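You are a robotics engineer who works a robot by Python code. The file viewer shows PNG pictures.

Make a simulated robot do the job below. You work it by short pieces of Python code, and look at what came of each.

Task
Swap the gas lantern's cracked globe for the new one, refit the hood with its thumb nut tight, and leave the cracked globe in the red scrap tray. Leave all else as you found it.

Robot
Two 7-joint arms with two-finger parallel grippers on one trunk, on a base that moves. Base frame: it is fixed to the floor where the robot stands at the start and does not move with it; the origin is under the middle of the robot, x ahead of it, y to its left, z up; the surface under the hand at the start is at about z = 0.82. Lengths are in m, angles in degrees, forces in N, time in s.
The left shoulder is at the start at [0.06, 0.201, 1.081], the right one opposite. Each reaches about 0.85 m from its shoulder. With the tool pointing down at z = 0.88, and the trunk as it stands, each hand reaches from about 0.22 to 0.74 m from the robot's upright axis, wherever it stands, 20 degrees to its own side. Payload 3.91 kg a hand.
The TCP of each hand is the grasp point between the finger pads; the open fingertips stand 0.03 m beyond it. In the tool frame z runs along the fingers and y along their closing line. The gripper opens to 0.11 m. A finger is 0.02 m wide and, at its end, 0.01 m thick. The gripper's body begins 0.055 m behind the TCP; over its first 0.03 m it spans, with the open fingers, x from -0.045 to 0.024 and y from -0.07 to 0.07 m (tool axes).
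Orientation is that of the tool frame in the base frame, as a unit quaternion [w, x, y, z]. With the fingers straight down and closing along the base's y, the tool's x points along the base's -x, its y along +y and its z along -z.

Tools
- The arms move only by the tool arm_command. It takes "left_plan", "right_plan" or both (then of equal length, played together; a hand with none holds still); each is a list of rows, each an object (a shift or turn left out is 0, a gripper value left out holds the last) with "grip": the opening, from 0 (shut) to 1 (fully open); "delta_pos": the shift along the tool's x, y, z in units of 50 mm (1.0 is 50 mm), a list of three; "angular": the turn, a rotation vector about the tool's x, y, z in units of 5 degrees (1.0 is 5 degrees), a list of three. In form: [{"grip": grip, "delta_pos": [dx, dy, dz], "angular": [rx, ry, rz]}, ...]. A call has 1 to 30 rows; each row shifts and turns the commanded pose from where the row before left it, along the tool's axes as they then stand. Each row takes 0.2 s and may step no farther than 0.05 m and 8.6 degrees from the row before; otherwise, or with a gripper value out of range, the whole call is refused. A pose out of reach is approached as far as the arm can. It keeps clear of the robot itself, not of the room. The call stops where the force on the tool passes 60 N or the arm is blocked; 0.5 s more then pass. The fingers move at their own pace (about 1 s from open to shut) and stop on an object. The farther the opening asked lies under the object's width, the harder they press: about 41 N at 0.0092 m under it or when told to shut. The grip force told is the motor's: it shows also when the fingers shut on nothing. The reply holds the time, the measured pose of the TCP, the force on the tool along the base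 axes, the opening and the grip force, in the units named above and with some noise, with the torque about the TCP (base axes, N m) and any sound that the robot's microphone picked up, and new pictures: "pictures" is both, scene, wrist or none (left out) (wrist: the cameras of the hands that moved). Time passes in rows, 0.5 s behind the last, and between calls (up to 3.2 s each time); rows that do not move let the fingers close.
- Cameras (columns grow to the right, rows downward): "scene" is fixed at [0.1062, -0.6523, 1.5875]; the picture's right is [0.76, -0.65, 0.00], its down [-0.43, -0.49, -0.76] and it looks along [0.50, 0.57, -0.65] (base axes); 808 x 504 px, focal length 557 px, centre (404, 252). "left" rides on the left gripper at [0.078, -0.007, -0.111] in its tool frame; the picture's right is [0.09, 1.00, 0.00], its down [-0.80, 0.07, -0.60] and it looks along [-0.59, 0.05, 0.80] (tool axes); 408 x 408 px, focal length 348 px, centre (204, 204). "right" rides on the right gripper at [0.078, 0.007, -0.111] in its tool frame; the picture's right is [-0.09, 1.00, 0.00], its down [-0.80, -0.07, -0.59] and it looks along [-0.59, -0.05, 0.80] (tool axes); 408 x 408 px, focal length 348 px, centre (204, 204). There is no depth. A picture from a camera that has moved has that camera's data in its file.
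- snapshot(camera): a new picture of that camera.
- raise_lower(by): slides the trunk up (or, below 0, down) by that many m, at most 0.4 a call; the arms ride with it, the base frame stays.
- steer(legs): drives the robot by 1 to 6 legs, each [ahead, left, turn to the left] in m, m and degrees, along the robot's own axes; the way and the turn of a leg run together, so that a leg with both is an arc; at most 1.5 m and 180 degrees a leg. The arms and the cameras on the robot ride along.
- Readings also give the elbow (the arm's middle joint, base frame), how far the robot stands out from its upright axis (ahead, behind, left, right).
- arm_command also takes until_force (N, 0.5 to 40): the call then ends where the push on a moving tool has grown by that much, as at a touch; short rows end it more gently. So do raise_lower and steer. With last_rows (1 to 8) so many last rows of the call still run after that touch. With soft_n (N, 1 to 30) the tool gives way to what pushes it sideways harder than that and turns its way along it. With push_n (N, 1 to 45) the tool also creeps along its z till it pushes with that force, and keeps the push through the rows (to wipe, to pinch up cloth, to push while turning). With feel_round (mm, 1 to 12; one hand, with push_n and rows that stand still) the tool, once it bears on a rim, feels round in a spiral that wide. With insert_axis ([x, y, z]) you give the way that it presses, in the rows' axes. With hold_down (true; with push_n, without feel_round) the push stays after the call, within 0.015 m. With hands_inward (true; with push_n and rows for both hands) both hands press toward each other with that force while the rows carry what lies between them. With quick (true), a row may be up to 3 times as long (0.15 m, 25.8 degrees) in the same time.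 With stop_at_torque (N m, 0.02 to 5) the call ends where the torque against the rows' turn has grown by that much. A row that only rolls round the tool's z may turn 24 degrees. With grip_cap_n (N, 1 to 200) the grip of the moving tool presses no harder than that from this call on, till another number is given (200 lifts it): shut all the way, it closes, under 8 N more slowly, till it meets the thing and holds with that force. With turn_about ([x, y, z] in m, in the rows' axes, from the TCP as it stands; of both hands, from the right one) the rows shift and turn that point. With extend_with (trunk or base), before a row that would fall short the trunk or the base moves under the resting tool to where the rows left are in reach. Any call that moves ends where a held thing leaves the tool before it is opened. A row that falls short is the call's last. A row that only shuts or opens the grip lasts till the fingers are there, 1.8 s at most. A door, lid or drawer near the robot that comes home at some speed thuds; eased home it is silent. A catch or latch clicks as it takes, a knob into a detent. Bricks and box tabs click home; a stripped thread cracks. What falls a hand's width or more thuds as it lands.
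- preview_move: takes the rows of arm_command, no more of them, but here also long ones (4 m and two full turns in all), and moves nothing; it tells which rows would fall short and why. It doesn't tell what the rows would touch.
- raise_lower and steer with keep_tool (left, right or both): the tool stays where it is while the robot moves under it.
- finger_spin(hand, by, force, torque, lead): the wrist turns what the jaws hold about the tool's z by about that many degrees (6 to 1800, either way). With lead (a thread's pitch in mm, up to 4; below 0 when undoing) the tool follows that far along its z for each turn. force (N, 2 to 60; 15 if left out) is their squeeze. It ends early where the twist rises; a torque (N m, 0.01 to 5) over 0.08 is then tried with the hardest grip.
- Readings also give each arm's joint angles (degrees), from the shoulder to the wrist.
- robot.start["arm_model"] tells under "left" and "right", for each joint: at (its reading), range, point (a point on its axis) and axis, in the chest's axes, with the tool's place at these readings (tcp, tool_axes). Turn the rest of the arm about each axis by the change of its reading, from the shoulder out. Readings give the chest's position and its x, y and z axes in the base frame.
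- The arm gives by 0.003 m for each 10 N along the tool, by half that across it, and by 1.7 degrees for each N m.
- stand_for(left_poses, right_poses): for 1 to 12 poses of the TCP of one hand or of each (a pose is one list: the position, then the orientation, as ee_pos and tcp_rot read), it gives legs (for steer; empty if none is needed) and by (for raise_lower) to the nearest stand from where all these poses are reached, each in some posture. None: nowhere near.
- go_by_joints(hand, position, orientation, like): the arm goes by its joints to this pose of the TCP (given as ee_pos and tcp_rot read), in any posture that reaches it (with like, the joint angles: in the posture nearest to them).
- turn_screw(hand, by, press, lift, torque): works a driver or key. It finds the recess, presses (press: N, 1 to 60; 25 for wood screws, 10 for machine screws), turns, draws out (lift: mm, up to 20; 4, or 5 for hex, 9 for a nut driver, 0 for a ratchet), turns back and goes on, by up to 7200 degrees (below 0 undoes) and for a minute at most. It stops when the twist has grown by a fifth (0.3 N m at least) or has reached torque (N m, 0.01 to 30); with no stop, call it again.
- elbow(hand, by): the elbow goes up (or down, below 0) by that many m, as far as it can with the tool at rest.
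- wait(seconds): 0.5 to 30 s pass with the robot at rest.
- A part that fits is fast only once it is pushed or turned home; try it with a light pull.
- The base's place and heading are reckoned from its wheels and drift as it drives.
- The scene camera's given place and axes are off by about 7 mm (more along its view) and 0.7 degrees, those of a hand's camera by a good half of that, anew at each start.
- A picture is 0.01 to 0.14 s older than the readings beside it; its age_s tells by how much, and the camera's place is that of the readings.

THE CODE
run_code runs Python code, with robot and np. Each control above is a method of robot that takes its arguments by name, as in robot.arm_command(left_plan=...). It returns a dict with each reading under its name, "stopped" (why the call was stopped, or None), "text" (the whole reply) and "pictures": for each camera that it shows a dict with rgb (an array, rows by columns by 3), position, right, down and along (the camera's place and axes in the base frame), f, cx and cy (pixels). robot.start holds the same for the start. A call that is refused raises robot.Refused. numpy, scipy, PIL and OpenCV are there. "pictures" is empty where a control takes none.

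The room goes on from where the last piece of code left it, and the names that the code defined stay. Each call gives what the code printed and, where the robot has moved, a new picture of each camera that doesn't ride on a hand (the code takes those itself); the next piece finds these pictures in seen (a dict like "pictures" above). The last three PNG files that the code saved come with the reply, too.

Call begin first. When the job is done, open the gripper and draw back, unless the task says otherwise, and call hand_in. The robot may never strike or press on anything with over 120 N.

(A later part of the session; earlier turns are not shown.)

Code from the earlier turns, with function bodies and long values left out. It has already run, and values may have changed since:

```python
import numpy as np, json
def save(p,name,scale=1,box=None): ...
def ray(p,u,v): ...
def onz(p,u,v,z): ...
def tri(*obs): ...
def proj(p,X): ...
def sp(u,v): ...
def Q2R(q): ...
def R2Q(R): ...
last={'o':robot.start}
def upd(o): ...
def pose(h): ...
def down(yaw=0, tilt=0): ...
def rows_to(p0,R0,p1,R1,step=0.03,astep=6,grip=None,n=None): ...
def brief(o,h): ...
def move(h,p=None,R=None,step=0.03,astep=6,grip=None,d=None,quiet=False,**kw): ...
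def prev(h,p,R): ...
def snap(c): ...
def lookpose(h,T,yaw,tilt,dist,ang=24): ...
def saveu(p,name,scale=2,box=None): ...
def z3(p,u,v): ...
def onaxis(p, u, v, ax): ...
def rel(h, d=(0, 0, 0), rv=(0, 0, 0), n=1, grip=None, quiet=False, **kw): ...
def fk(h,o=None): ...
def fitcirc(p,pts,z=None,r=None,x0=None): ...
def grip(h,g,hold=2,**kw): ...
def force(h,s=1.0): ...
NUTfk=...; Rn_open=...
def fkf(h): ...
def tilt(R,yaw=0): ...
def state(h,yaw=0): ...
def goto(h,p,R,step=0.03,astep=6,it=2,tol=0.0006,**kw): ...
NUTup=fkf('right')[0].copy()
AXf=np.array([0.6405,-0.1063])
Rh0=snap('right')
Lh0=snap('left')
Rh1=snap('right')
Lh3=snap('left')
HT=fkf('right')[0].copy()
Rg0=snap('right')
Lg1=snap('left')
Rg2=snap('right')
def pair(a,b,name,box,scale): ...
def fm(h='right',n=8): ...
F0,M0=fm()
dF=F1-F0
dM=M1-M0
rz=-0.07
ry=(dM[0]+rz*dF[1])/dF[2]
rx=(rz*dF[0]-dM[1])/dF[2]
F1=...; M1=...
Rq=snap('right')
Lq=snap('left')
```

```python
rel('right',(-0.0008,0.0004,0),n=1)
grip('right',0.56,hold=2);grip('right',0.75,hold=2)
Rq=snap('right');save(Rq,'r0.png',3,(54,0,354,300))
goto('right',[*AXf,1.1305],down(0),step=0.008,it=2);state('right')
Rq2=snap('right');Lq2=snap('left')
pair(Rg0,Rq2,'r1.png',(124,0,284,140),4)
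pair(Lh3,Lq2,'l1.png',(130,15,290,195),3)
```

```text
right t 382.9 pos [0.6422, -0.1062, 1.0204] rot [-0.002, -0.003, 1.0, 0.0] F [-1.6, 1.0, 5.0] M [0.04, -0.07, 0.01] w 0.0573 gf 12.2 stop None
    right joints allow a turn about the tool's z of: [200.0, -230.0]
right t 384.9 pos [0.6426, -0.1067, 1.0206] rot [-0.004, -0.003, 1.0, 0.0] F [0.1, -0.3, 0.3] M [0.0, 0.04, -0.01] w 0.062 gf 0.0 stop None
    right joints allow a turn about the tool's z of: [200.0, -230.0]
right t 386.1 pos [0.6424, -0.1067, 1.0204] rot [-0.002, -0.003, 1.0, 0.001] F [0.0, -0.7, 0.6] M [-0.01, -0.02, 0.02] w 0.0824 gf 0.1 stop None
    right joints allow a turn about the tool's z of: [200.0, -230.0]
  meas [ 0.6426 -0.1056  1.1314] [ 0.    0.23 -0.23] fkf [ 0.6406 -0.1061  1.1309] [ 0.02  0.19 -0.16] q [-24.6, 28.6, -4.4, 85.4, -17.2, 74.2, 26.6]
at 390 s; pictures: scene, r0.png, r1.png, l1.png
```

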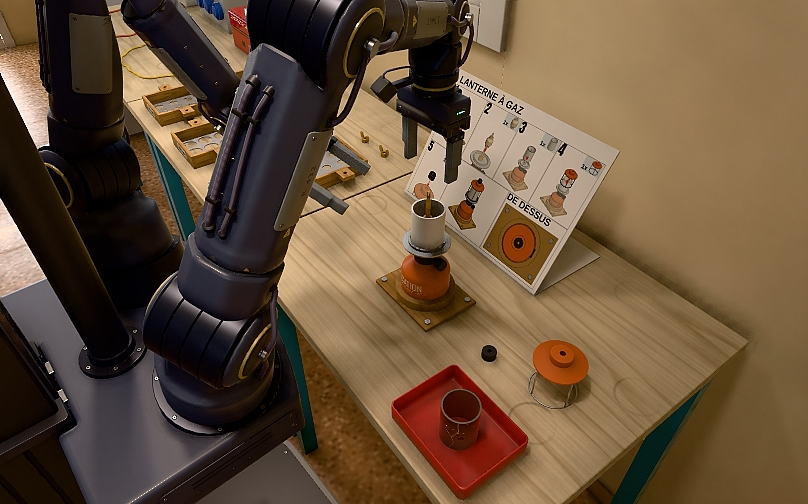

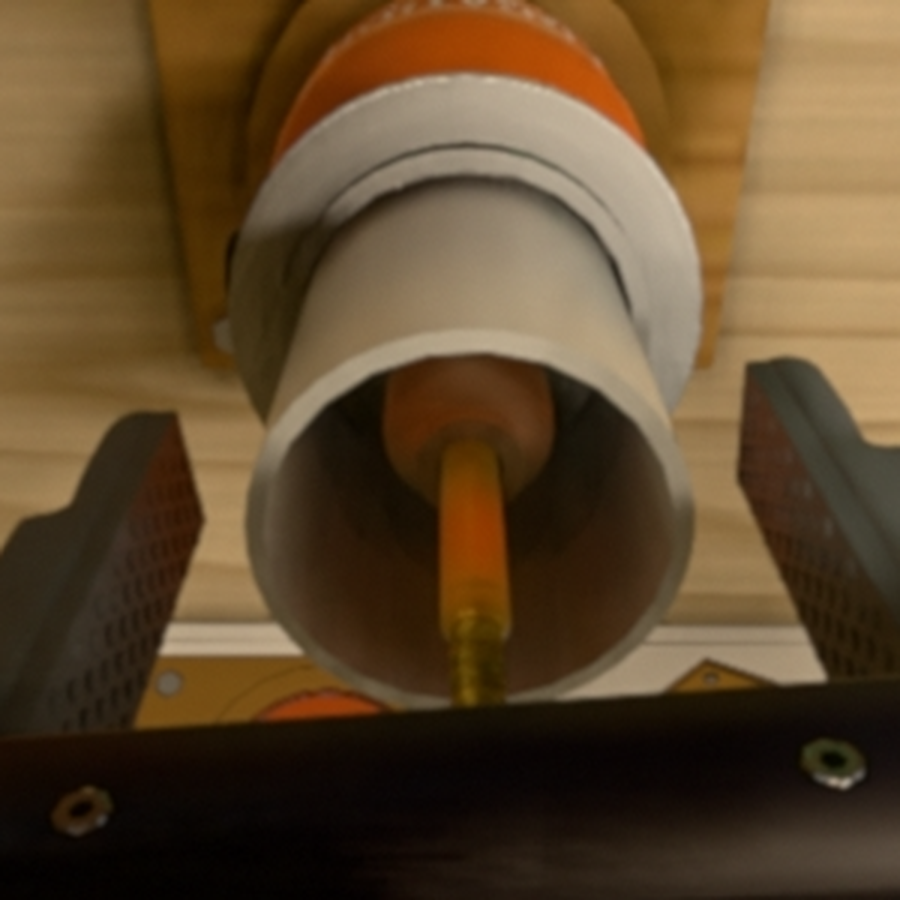

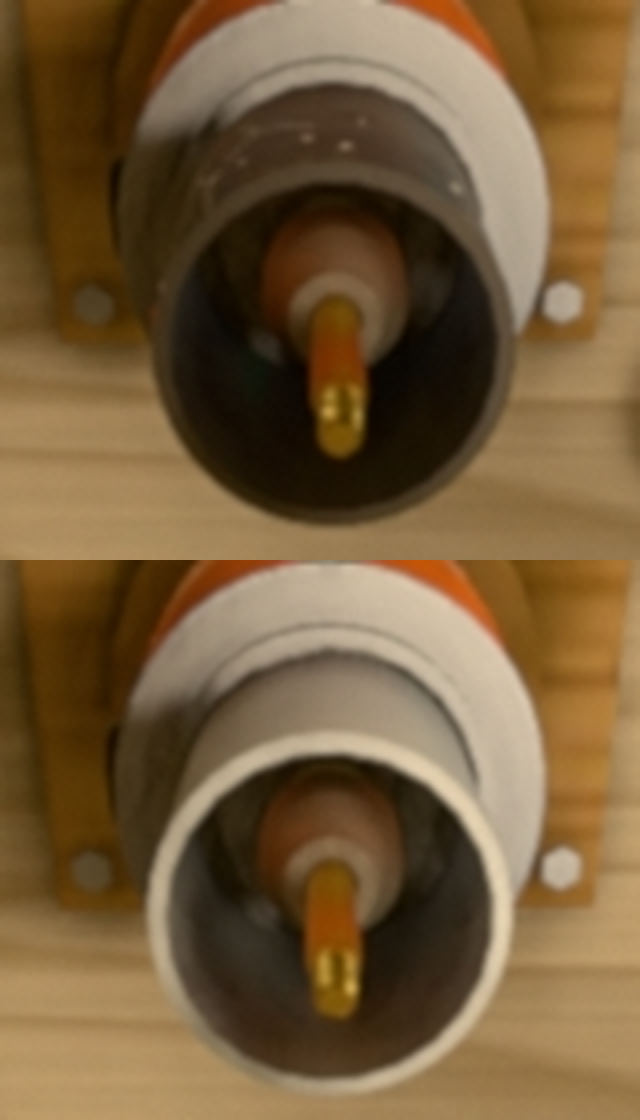

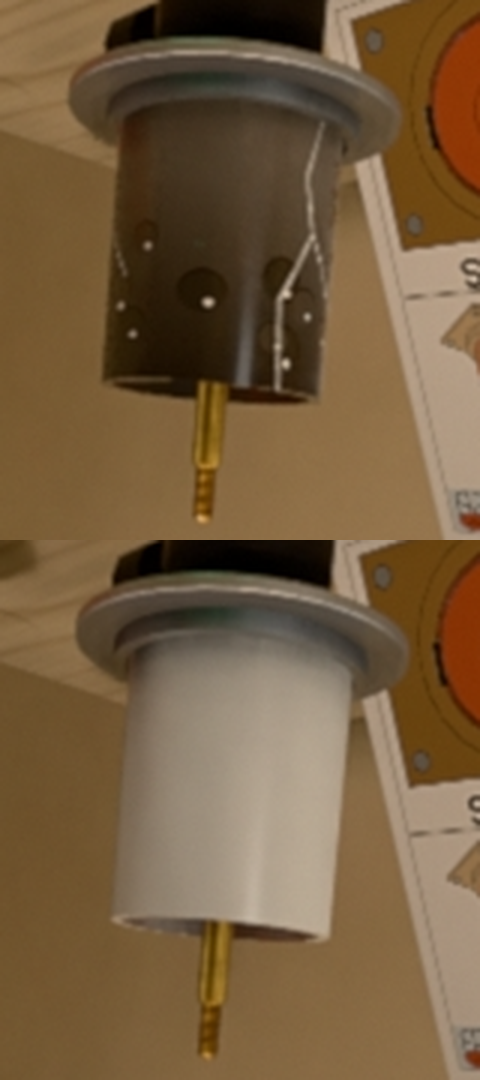

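```python
goto('right',[HT[0],HT[1],1.13],down(0),step=0.03,it=1)
rel('right',(0,0,-0.01),n=3,grip=0.5,quiet=True)
goto('right',[HT[0],HT[1],0.97],down(0),step=0.02,it=2);state('right')
goto('right',[HT[0],HT[1],0.9305],down(0),step=0.004,it=2,until_force=3);state('right')
Rq=snap('right');pair(Rh0,Rq,'r1.png',(124,90,294,220),4)
```

```text
meas [ 0.6513 -0.4     0.9699] [ 0.    0.   -0.11] fkf [ 0.6494 -0.3991  0.97  ] [-0.08  0.05 -0.13] q [12.2, 34.5, -13.5, 87.2, -13.9, 51.9, -14.9]
  meas [ 0.6513 -0.3995  0.9289] [0.11 0.23 0.23] fkf [ 0.6501 -0.3999  0.9301] [-0.04  0.05  0.33] q [14.1, 38.9, -13.3, 87.7, -13.8, 46.7, -15.5]
at 401 s; pictures: scene, r1.png
```

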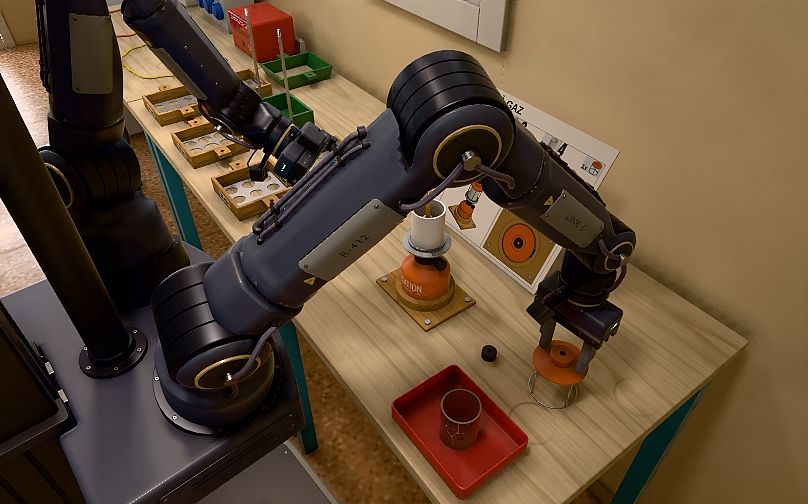

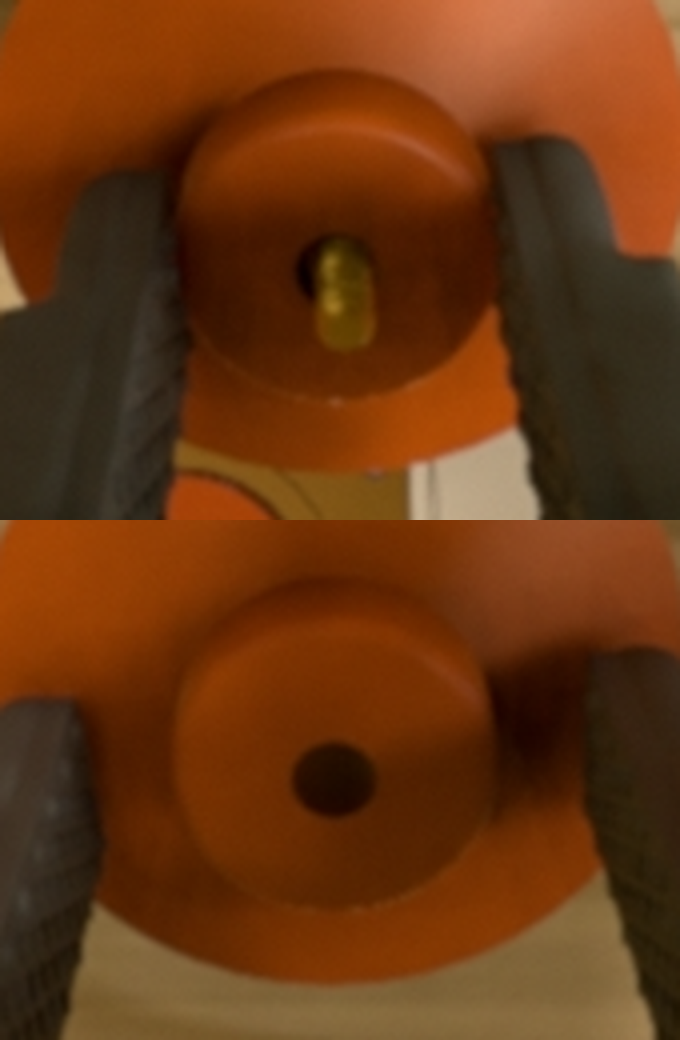

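```python
rel('right',(-0.001,-0.0002,0),n=1)
grip('right',0.38,hold=1,grip_cap_n=12)
grip('right',0.0,hold=4,grip_cap_n=12)
grip('right',0.0,hold=3,grip_cap_n=35);force('right');state('right')
Rq0=snap('right')
rel('right',(0,0,0.02),n=6,until_force=6);force('right')
Rq1=snap('right');pair(Rq0,Rq1,'r0.png',(104,10,314,220),3)
goto('right',[HT[0],HT[1],1.20],down(0),step=0.02,it=1)
goto('right',[0.6405,-0.1065,1.20],down(0),step=0.02,it=2);state('right')
goto('right',[0.6405,-0.1065,1.145],down(0),step=0.005,it=2,until_force=3);state('right')
Rq=snap('right');save(Rq,'r1.png',3,(54,0,354,300))
Lq=snap('left');save(Lq,'l1.png',3,(54,0,354,300))
```

```text
right t 401.1 pos [0.6519, -0.3997, 0.9289] rot [-0.002, -0.002, 1.0, 0.0] F [-0.1, -0.2, 0.2] M [-0.01, 0.03, 0.02] w 0.0551 gf 0.0 stop None
    right joints allow a turn about the tool's z of: [240.0, -180.0]
right t 403.3 pos [0.6519, -0.3998, 0.9287] rot [-0.003, -0.002, 1.0, 0.002] F [0.2, 0.0, -0.5] M [-0.01, -0.01, -0.01] w 0.0463 gf 0.0 stop None
    right joints allow a turn about the tool's z of: [240.0, -180.0]
right t 405.3 pos [0.6519, -0.3998, 0.9291] rot [-0.003, -0.003, 1.0, 0.003] F [-0.5, 0.7, -0.1] M [0.01, 0.01, -0.01] w 0.0332 gf 8.1 stop None
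    right joints allow a turn about the tool's z of: [240.0, -180.0]
right t 406.2 pos [0.6521, -0.3999, 0.9292] rot [-0.004, -0.003, 1.0, 0.003] F [-0.1, -0.9, -0.3] M [-0.04, 0.02, 0.0] w 0.0328 gf 31.0 stop None
    right joints allow a turn about the tool's z of: [240.0, -180.0]
  F [-0.8, 0.5, 0.4] M [-0.03, 0.0, 0.03] w 0.0328 gf 30.6
  meas [ 0.6521 -0.3999  0.9292] [0.34 0.46 0.34] fkf [ 0.649  -0.4     0.9301] [0.23 0.33 0.26] q [14.3, 38.9, -13.2, 87.6, -13.6, 47.1, -15.7]
right t 408.9 pos [0.6507, -0.4007, 0.9498] rot [-0.004, -0.003, 1.0, 0.003] F [0.0, -0.8, -0.5] M [0.03, 0.01, 0.02] w 0.0328 gf 31.6 stop None
    right joints allow a turn about the tool's z of: [240.0, -180.0]
  F [-0.5, 0.4, -1.4] M [0.01, 0.0, 0.03] w 0.0328 gf 31.2
  meas [ 0.6427 -0.1079  1.2002] [ 0.11  0.11 -0.11] fkf [ 0.6421 -0.1071  1.2002] [ 0.09 -0.02 -0.07] q [-25.6, 26.6, -2.2, 75.7, -17.3, 86.1, 26.0]
  meas [ 0.6413 -0.1067  1.1454] [-0.11 -0.23  0.34] fkf [ 0.6397 -0.1066  1.1461] [-0.32 -0.29  0.45] q [-24.3, 27.6, -2.8, 84.1, -18.2, 76.5, 26.7]
at 421 s; pictures: scene, r0.png, r1.png, l1.png
```

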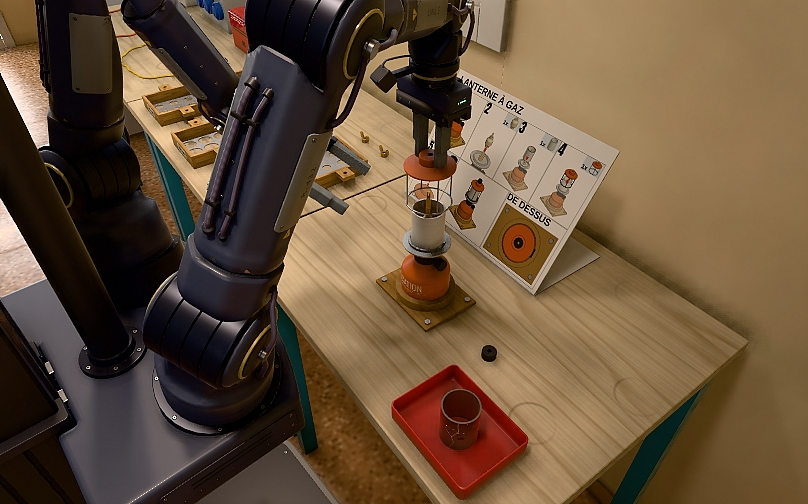

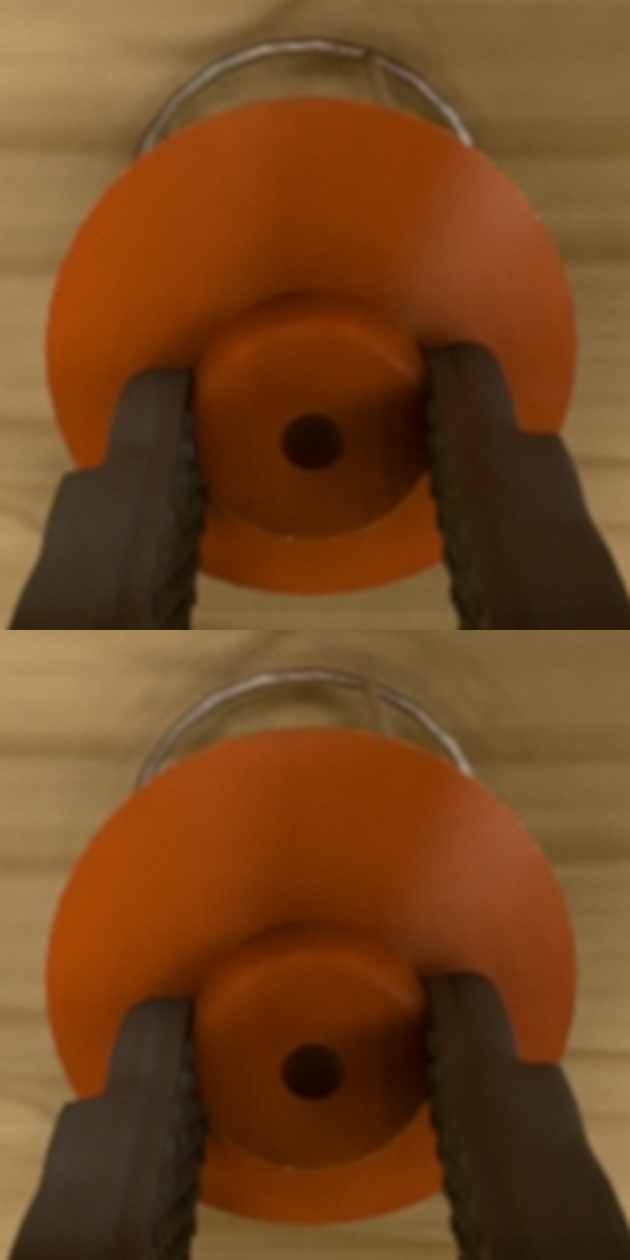

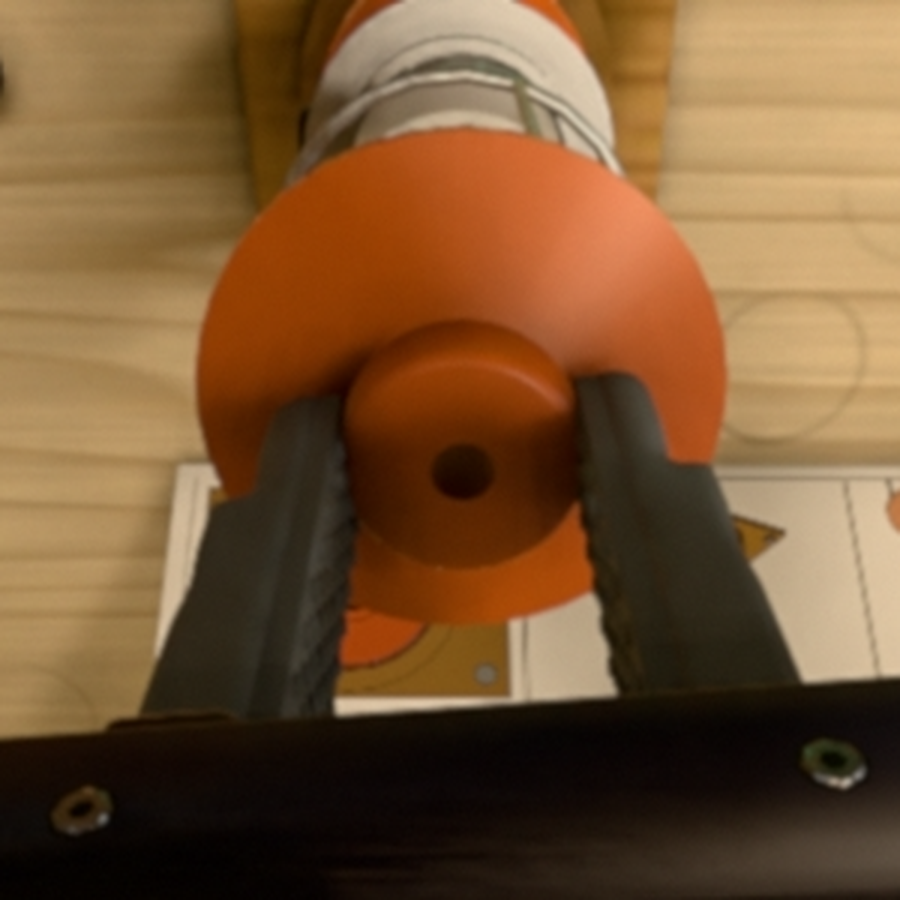

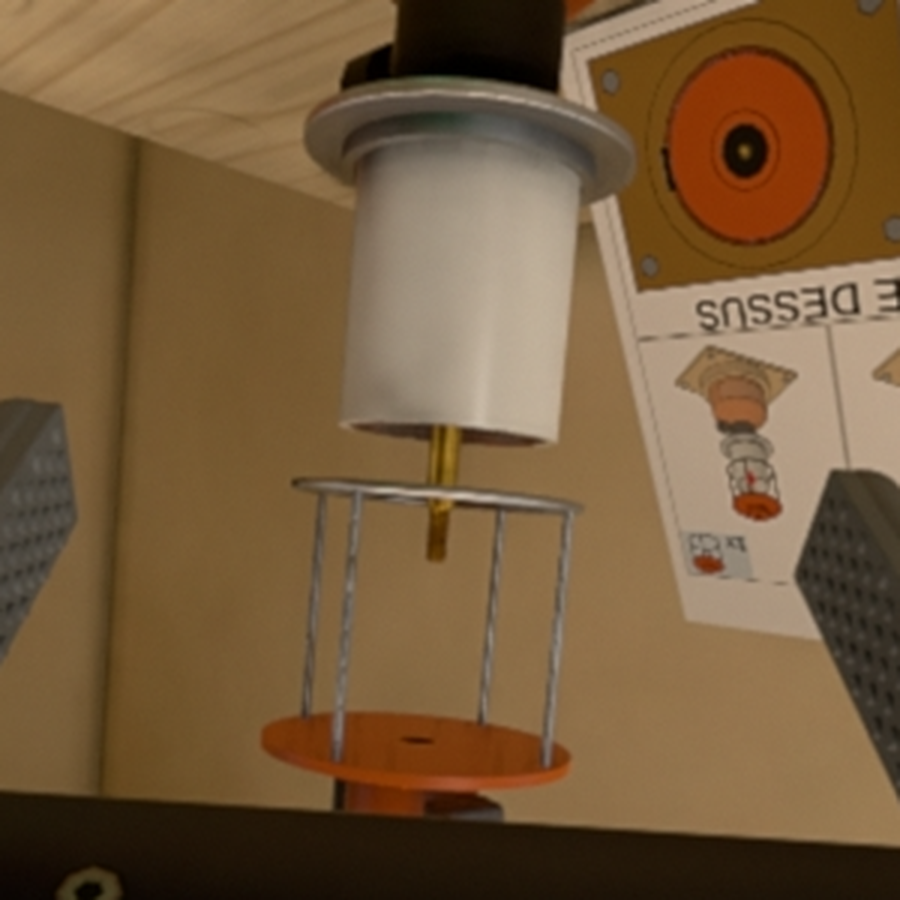

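```python
goto('right',[0.6407,-0.1064,1.102],down(0),step=0.003,it=2,until_force=2.5);state('right')
Rq=snap('right');Lq=snap('left');save(Lq,'l1.png',6,(130,85,280,235))
pair(Rh1,Rq,'r1.png',(100,0,320,110),4)
```

```text
meas [ 0.6424 -0.107   1.1029] [ 0.11  0.34 -0.11] fkf [ 0.6413 -0.1069  1.1024] [ 0.06  0.19 -0.21] q [-22.6, 30.1, -3.4, 88.4, -18.2, 69.6, 27.3]
at 425 s; pictures: scene, l1.png, r1.png
```

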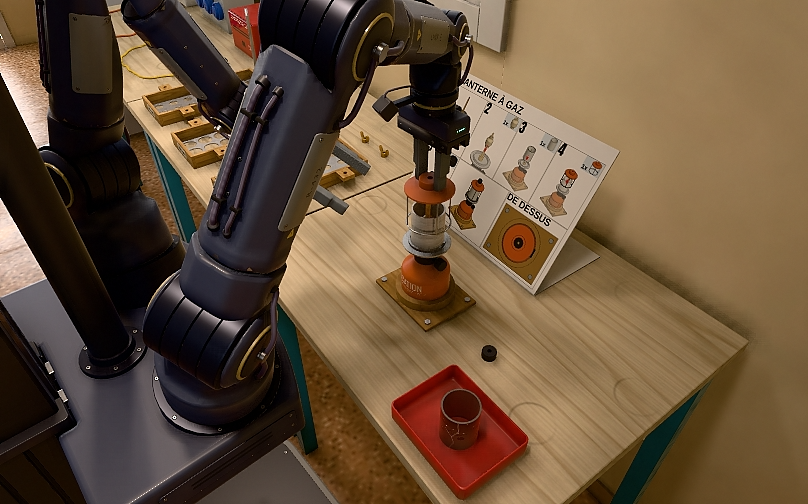

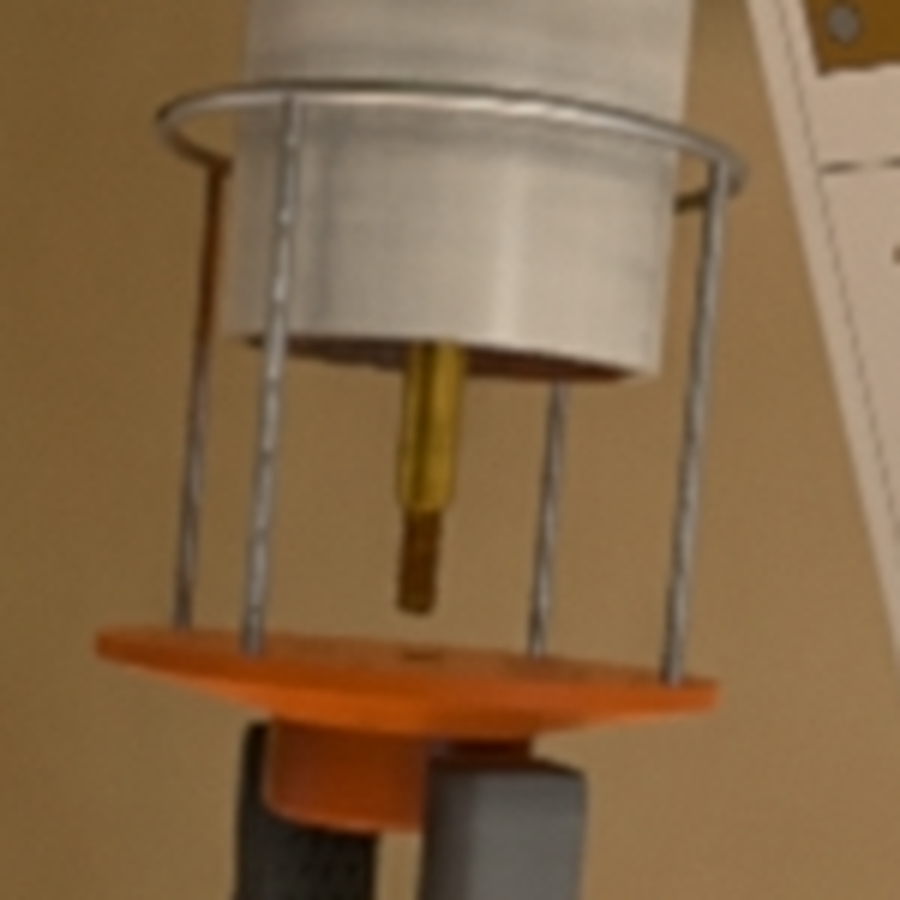

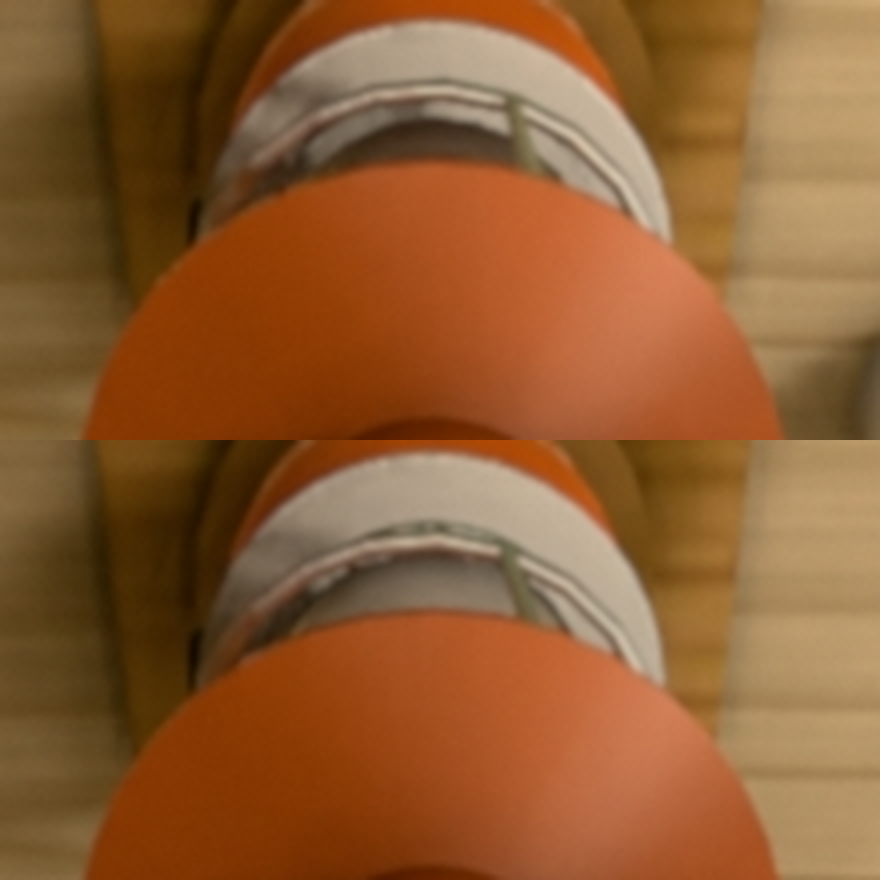

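```python
o=rel('right',(0,0.0003,-0.016),n=20,until_force=2.5);state('right')
if not o['stopped']:
    o=rel('right',(0,0,-0.027),n=30,until_force=3);state('right')
print(fm(n=2))
Rq=snap('right');save(Rq,'r1.png',4,(104,50,304,250))
Lq=snap('left');save(Lq,'l1.png',4,(110,10,310,235))
```

```text
right t 429.3 pos [0.6429, -0.1053, 1.0839] rot [0.0, 0.001, 1.0, -0.002] F [-0.3, -0.1, -0.8] M [0.01, 0.04, -0.01] w 0.0328 gf 31.5 stop None
    right joints allow a turn about the tool's z of: [200.0, -220.0]
  meas [ 0.6429 -0.1053  1.0839] [-0.23  0.   -0.11] fkf [ 0.6418 -0.1056  1.0856] [-0.18 -0.15 -0.18] q [-22.4, 31.2, -3.7, 90.1, -18.8, 66.6, 27.9]
right t 433.3 pos [0.6432, -0.1066, 1.0713] rot [-0.002, 0.0, 1.0, 0.0] F [-1.6, 1.5, 0.6] M [0.1, 0.09, -0.04] w 0.0328 gf 30.9 stop stopped in row 17 (right hand): the force on the tool changed by as much as was asked; the commanded pose now lies on the row's line, as far along as the tool got
    right joints allow a turn about the tool's z of: [200.0, -220.0] | stopped in row 17 (right hand): the force on the tool changed by as much as was asked; the commanded pose now lies on the row's line, as far along as the tool got
  meas [ 0.6432 -0.1066  1.0713] [0.   0.23 0.  ] fkf [ 0.6416 -0.1072  1.0725] [ 0.03  0.27 -0.18] q [-21.6, 32.1, -3.8, 91.1, -18.7, 64.8, 27.6]
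(array([-2.51 ,  1.41 , -0.355]), array([ 0.07 ,  0.105, -0.01 ]))
at 434 s; pictures: scene, r1.png, l1.png
```

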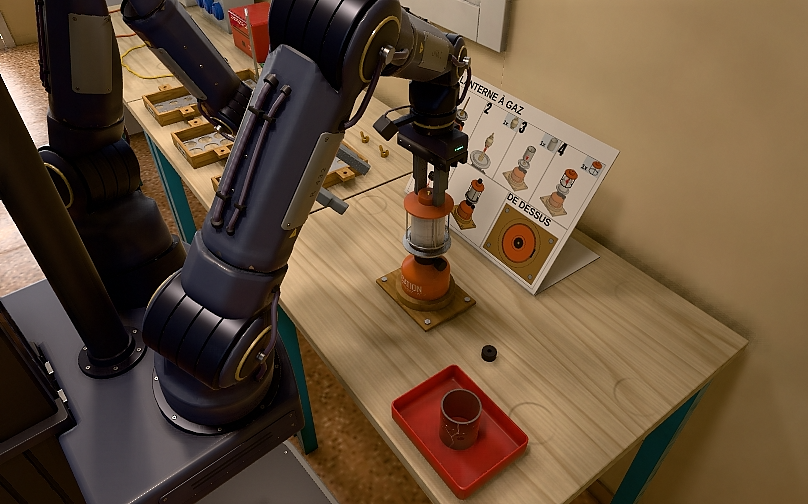

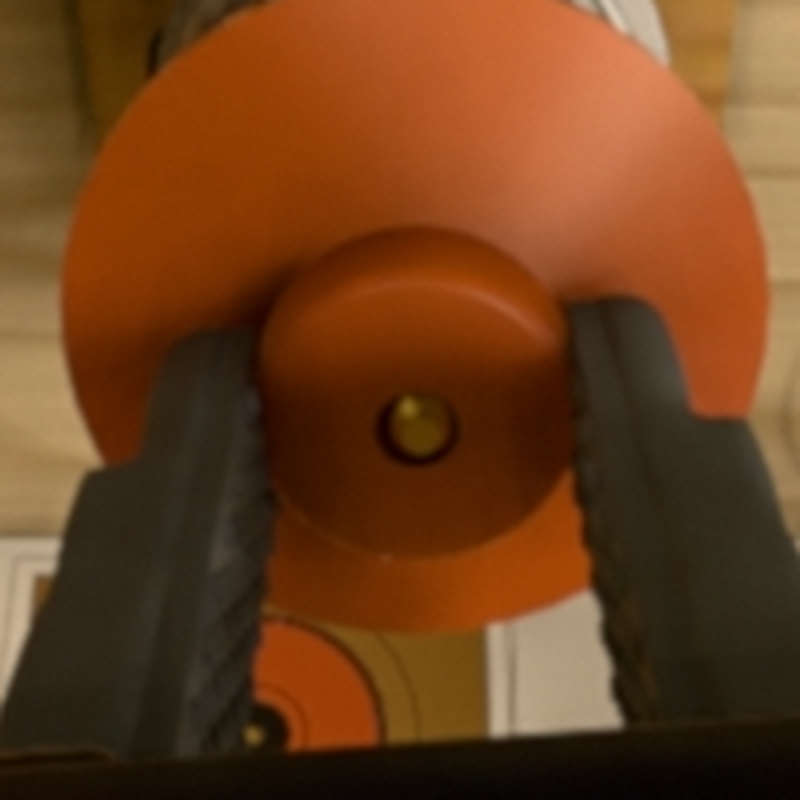

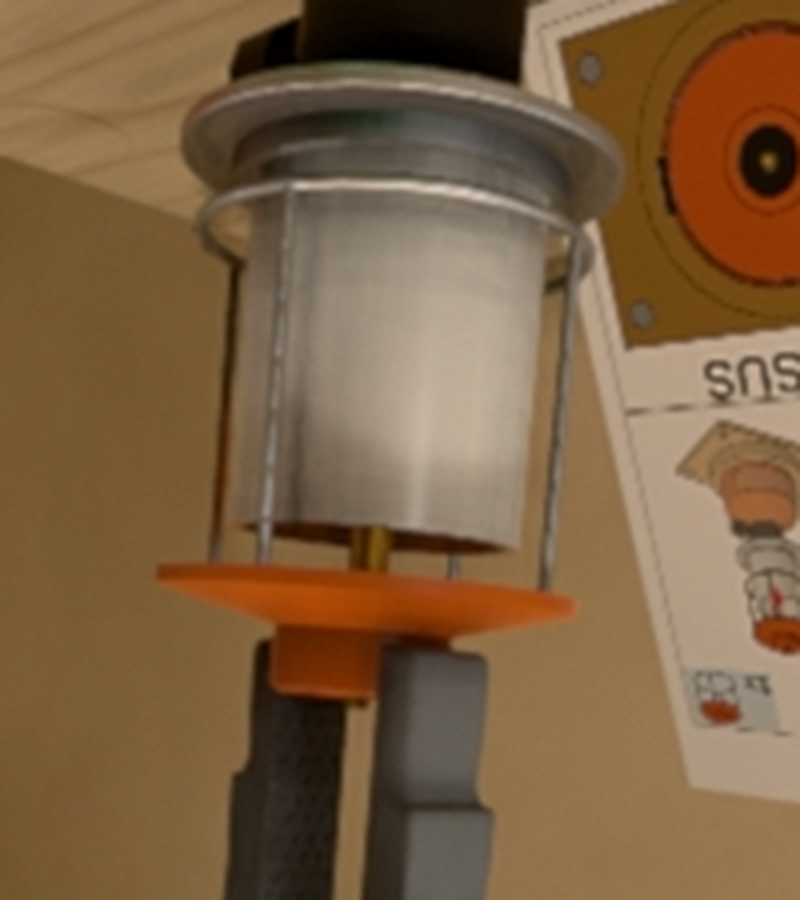

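```python
rel('right',(-0.0009,0.0004,0),n=1,quiet=True);print(fm(n=1))
for i in range(16):
    z=fkf('right')[0][2]
    F1,M1=fm(n=1);print(fkf('right')[0],F1,M1)
    if F1[2]>1.5 or z<1.060: break
    lat=np.clip(F1[:2]*0.00015,-0.0005,0.0005)
    rel('right',(lat[0],lat[1],-0.0015 if z>1.066 else -0.0007),n=1,quiet=True)
Rq=snap('right');pair(Rh0,Rq,'r1.png',(124,90,294,220),4)
Lq=snap('left');pair(Lh0,Lq,'l1.png',(130,15,290,195),3)
```

```text
(array([-0.4 ,  0.92, -0.91]), array([ 0.05, -0.02,  0.02]))
[ 0.641  -0.1061  1.0728] [-0.16  0.41 -1.08] [0.02 0.03 0.03]
[ 0.6406 -0.1054  1.0718] [ 0.56  0.13 -1.06] [ 0.01 -0.02  0.06]
[ 0.6413 -0.1061  1.07  ] [-0.27  0.27 -1.14] [-0.01  0.   -0.02]
[ 0.6404 -0.1058  1.0687] [-0.2   0.27 -0.7 ] [-0.01  0.    0.01]
[ 0.6408 -0.1059  1.0666] [ 0.06 -0.11 -0.59] [-0.01 -0.01  0.02]
[ 0.64   -0.1062  1.065 ] [-0.09 -0.1  -0.64] [-0.02  0.   -0.03]
[ 0.64   -0.1062  1.065 ] [-0.23  0.22 -0.95] [-0.01  0.02 -0.01]
[ 0.64   -0.1065  1.0636] [-0.02 -0.19 -0.98] [ 0.   -0.02  0.02]
[ 0.64   -0.1065  1.0636] [ 0.08  0.05 -0.97] [ 0.   -0.01 -0.03]
[ 0.6408 -0.106   1.0634] [ 0.17  0.37 -0.66] [ 0.    0.01 -0.02]
[ 0.6408 -0.106   1.0634] [ 0.04 -0.11 -0.39] [ 0.03 -0.04  0.01]
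[ 0.6405 -0.1052  1.0629] [ 0.5  -1.41  1.77] [ 0.04 -0.03 -0.01]
at 446 s; pictures: scene, r1.png, l1.png
```

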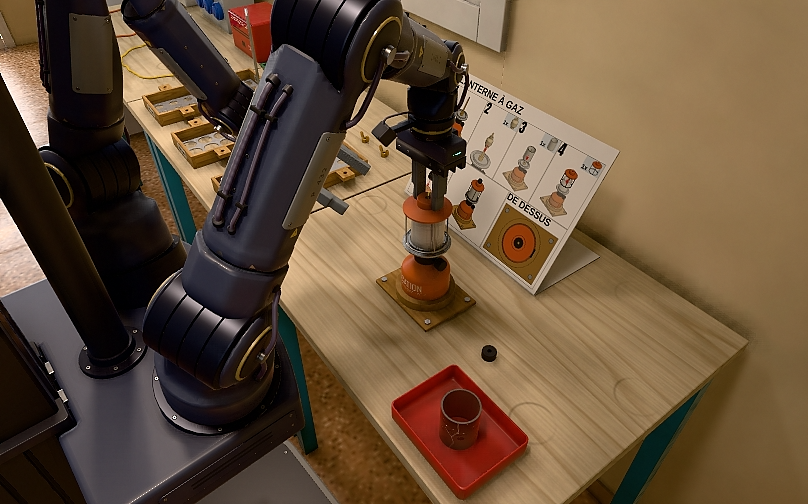

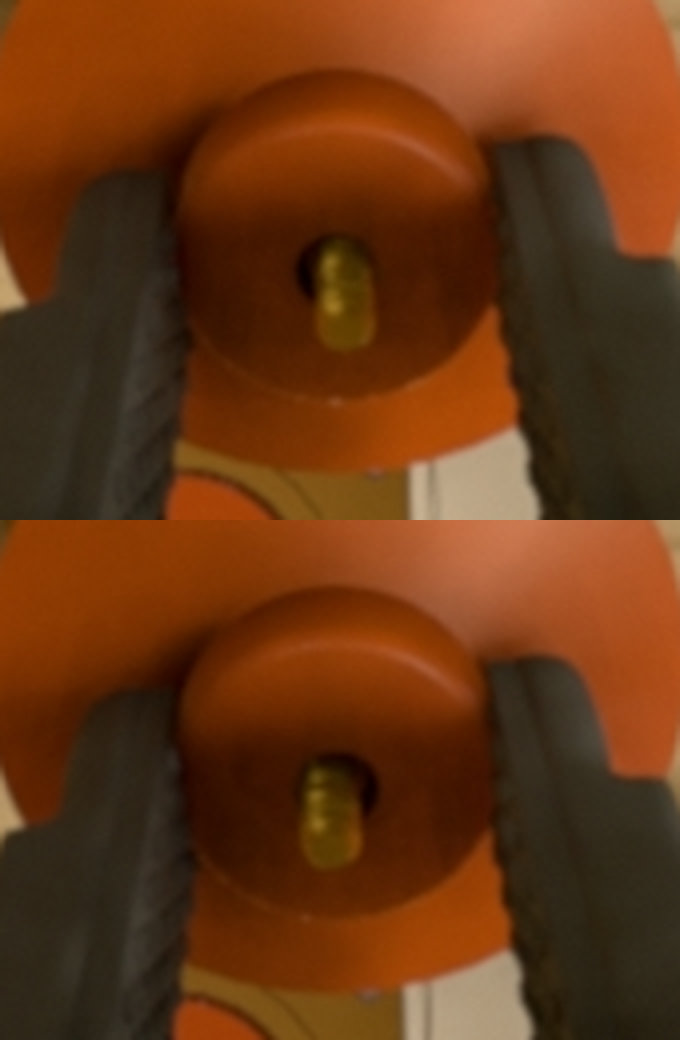

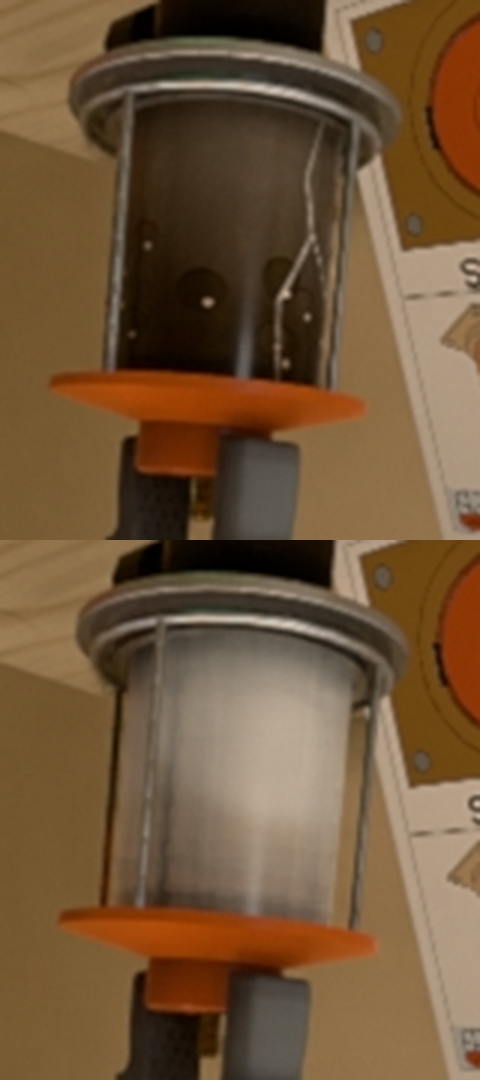

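```python
rel('right',(0,-0.0006,0),n=1)
grip('right',0.45,hold=2)
rel('right',(0,0,0.07),n=8)
Lhood=snap('left');save(Lhood,'l1.png',6,(130,110,270,250))
NT=NUTup-[0,0,0.05];print(NT,NUTfk)
goto('right',[NT[0],NT[1],1.13],down(0),it=1)
rel('right',(0,0,-0.01),n=3,grip=0.4,quiet=True)
goto('right',[NT[0],NT[1],0.895],down(0),step=0.02,it=2);state('right')
goto('right',[NT[0],NT[1],0.8545],down(0),step=0.004,it=2,until_force=3);state('right')
Rq=snap('right');pair(Rn_open,Rq,'r1.png',(134,100,284,200),5)
```

```text
right t 446.6 pos [0.6418, -0.1045, 1.0617] rot [-0.002, 0.001, 1.0, 0.0] F [1.8, 0.3, 2.9] M [0.08, 0.01, 0.02] w 0.0328 gf 31.3 stop None
    right joints allow a turn about the tool's z of: [200.0, -220.0]
right t 447.8 pos [0.6406, -0.1057, 1.0607] rot [-0.003, 0.001, 1.0, 0.001] F [-0.1, -0.2, 0.3] M [-0.03, 0.02, 0.01] w 0.0498 gf 0.1 stop None
    right joints allow a turn about the tool's z of: [200.0, -220.0]
right t 449.8 pos [0.6393, -0.1082, 1.1279] rot [-0.002, 0.001, 1.0, 0.001] F [0.6, 0.8, 0.2] M [0.01, 0.02, -0.02] w 0.0498 gf 0.1 stop None
    right joints allow a turn about the tool's z of: [200.0, -220.0]
[ 0.62   -0.2878  0.8547] [ 0.6216 -0.2864  0.8551]
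  meas [ 0.6216 -0.2897  0.8937] [-0.23  0.   -0.11] fkf [ 0.6199 -0.2877  0.8937] [-0.07  0.01 -0.1 ] q [3.1, 40.6, -12.6, 103.2, -20.7, 34.2, 4.5]
  meas [ 0.6214 -0.2878  0.8544] [0.   0.   0.46] fkf [ 0.6198 -0.2878  0.8547] [-0.12  0.05  0.36] q [4.6, 46.3, -13.1, 102.3, -21.3, 29.1, 4.6]
at 460 s; pictures: scene, l1.png, r1.png
```

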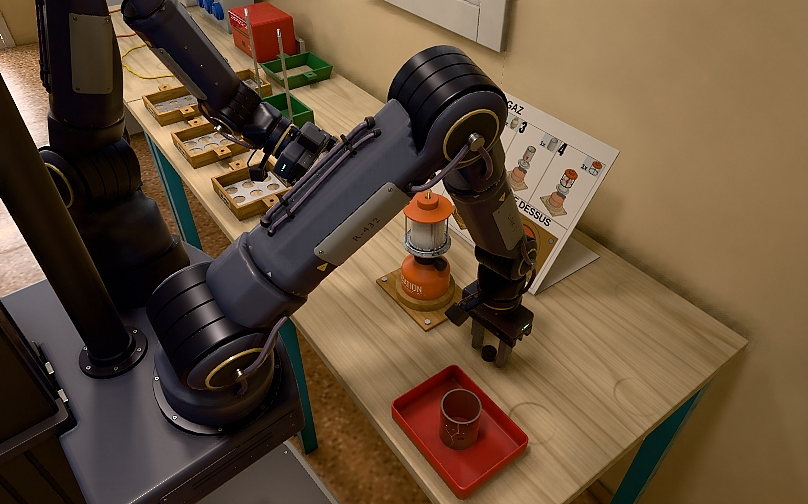

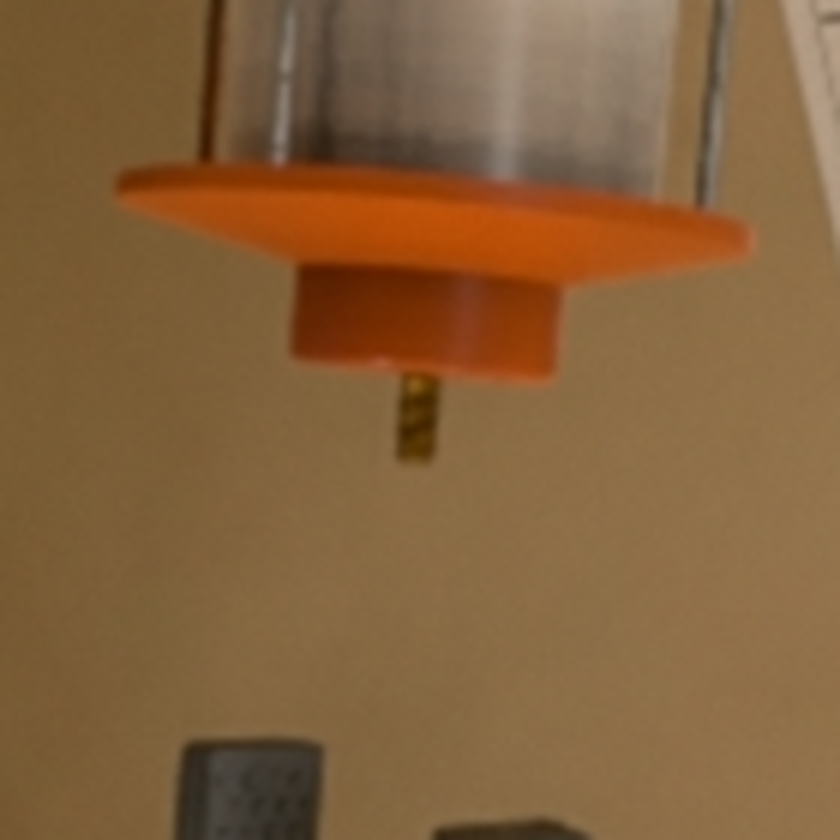

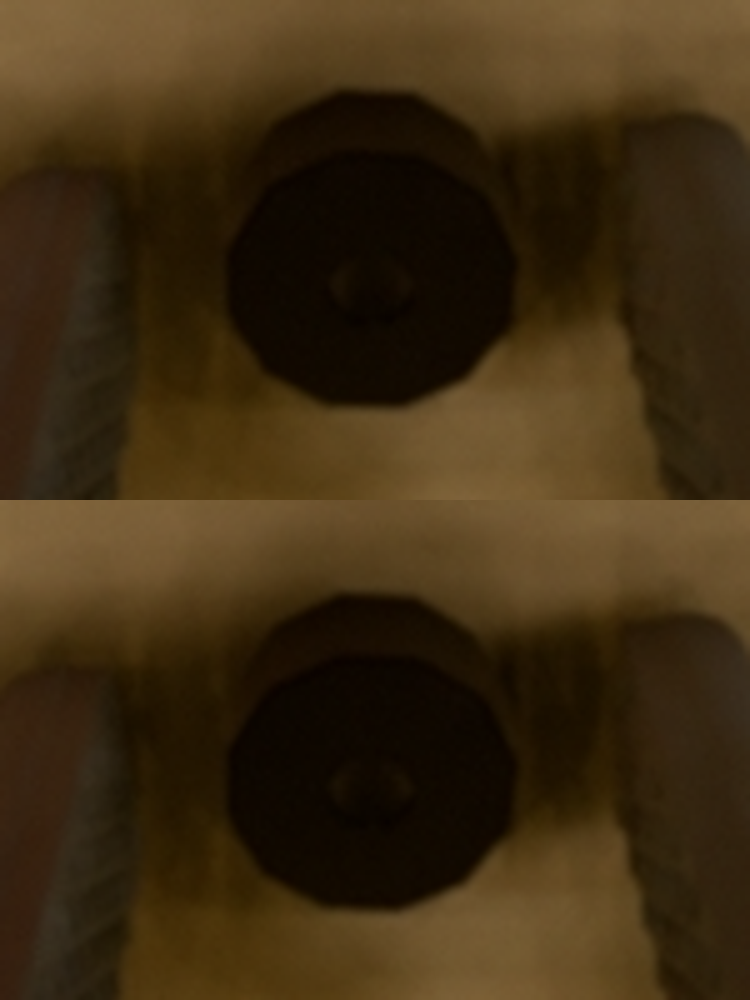

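```python
rel('right',(0,0,-0.0007),n=1)
grip('right',0.0,hold=4,grip_cap_n=12)
grip('right',0.0,hold=3,grip_cap_n=28);force('right');state('right')
rel('right',(0,0,0.03),n=6,until_force=6)
goto('right',[NT[0],NT[1],1.14],down(0),step=0.025,it=1)
goto('right',[0.6405,-0.1062,1.14],down(0),step=0.025,it=2);state('right')
goto('right',[0.6405,-0.1062,1.094],down(0),step=0.004,it=2,until_force=3);state('right')
Rq=snap('right');save(Rq,'r1.png',4,(104,50,304,250))
Lq=snap('left');save(Lq,'l1.png',6,(130,110,270,250))
```

```text
right t 460.5 pos [0.6218, -0.2877, 0.8519] rot [0.0, -0.004, 1.0, 0.0] F [-0.3, 0.0, -0.7] M [-0.01, 0.02, 0.0] w 0.044 gf 0.1 stop None
    right joints allow a turn about the tool's z of: [230.0, -210.0]
right t 463.3 pos [0.6229, -0.2874, 0.8534] rot [-0.004, -0.004, 1.0, 0.002] F [0.0, -0.4, 0.0] M [0.01, -0.08, 0.01] w 0.0237 gf 12.7 stop None
    right joints allow a turn about the tool's z of: [230.0, -210.0]
right t 464.2 pos [0.6225, -0.2873, 0.8535] rot [-0.003, -0.003, 1.0, 0.002] F [-0.1, 0.9, -0.4] M [0.01, 0.02, 0.02] w 0.0233 gf 23.0 stop None
    right joints allow a turn about the tool's z of: [230.0, -210.0]
  F [0.1, 0.5, -0.2] M [0.0, -0.02, 0.02] w 0.0233 gf 23.2
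  meas [ 0.6226 -0.2873  0.8535] [0.23 0.34 0.34] fkf [ 0.6204 -0.2871  0.8535] [0.24 0.18 0.39] q [5.0, 46.5, -12.7, 102.0, -21.0, 29.3, 4.2]
right t 466.8 pos [0.6216, -0.2876, 0.883] rot [-0.003, -0.003, 1.0, 0.002] F [-0.2, 0.6, 0.3] M [0.03, 0.0, -0.02] w 0.0233 gf 23.8 stop None
    right joints allow a turn about the tool's z of: [230.0, -210.0]
  meas [ 0.6401 -0.1072  1.1402] [-0.11 -0.11 -0.11] fkf [ 0.639  -0.1066  1.1401] [-0.1  -0.25 -0.06] q [-24.0, 27.7, -2.8, 85.0, -18.1, 75.4, 27.2]
  meas [ 0.6424 -0.1066  1.0947] [ 0.23  0.46 -0.11] fkf [ 0.6416 -0.1067  1.0952] [ 0.13  0.27 -0.03] q [-22.2, 30.6, -3.3, 89.0, -18.3, 68.5, 27.2]
at 476 s; pictures: scene, r1.png, l1.png
```

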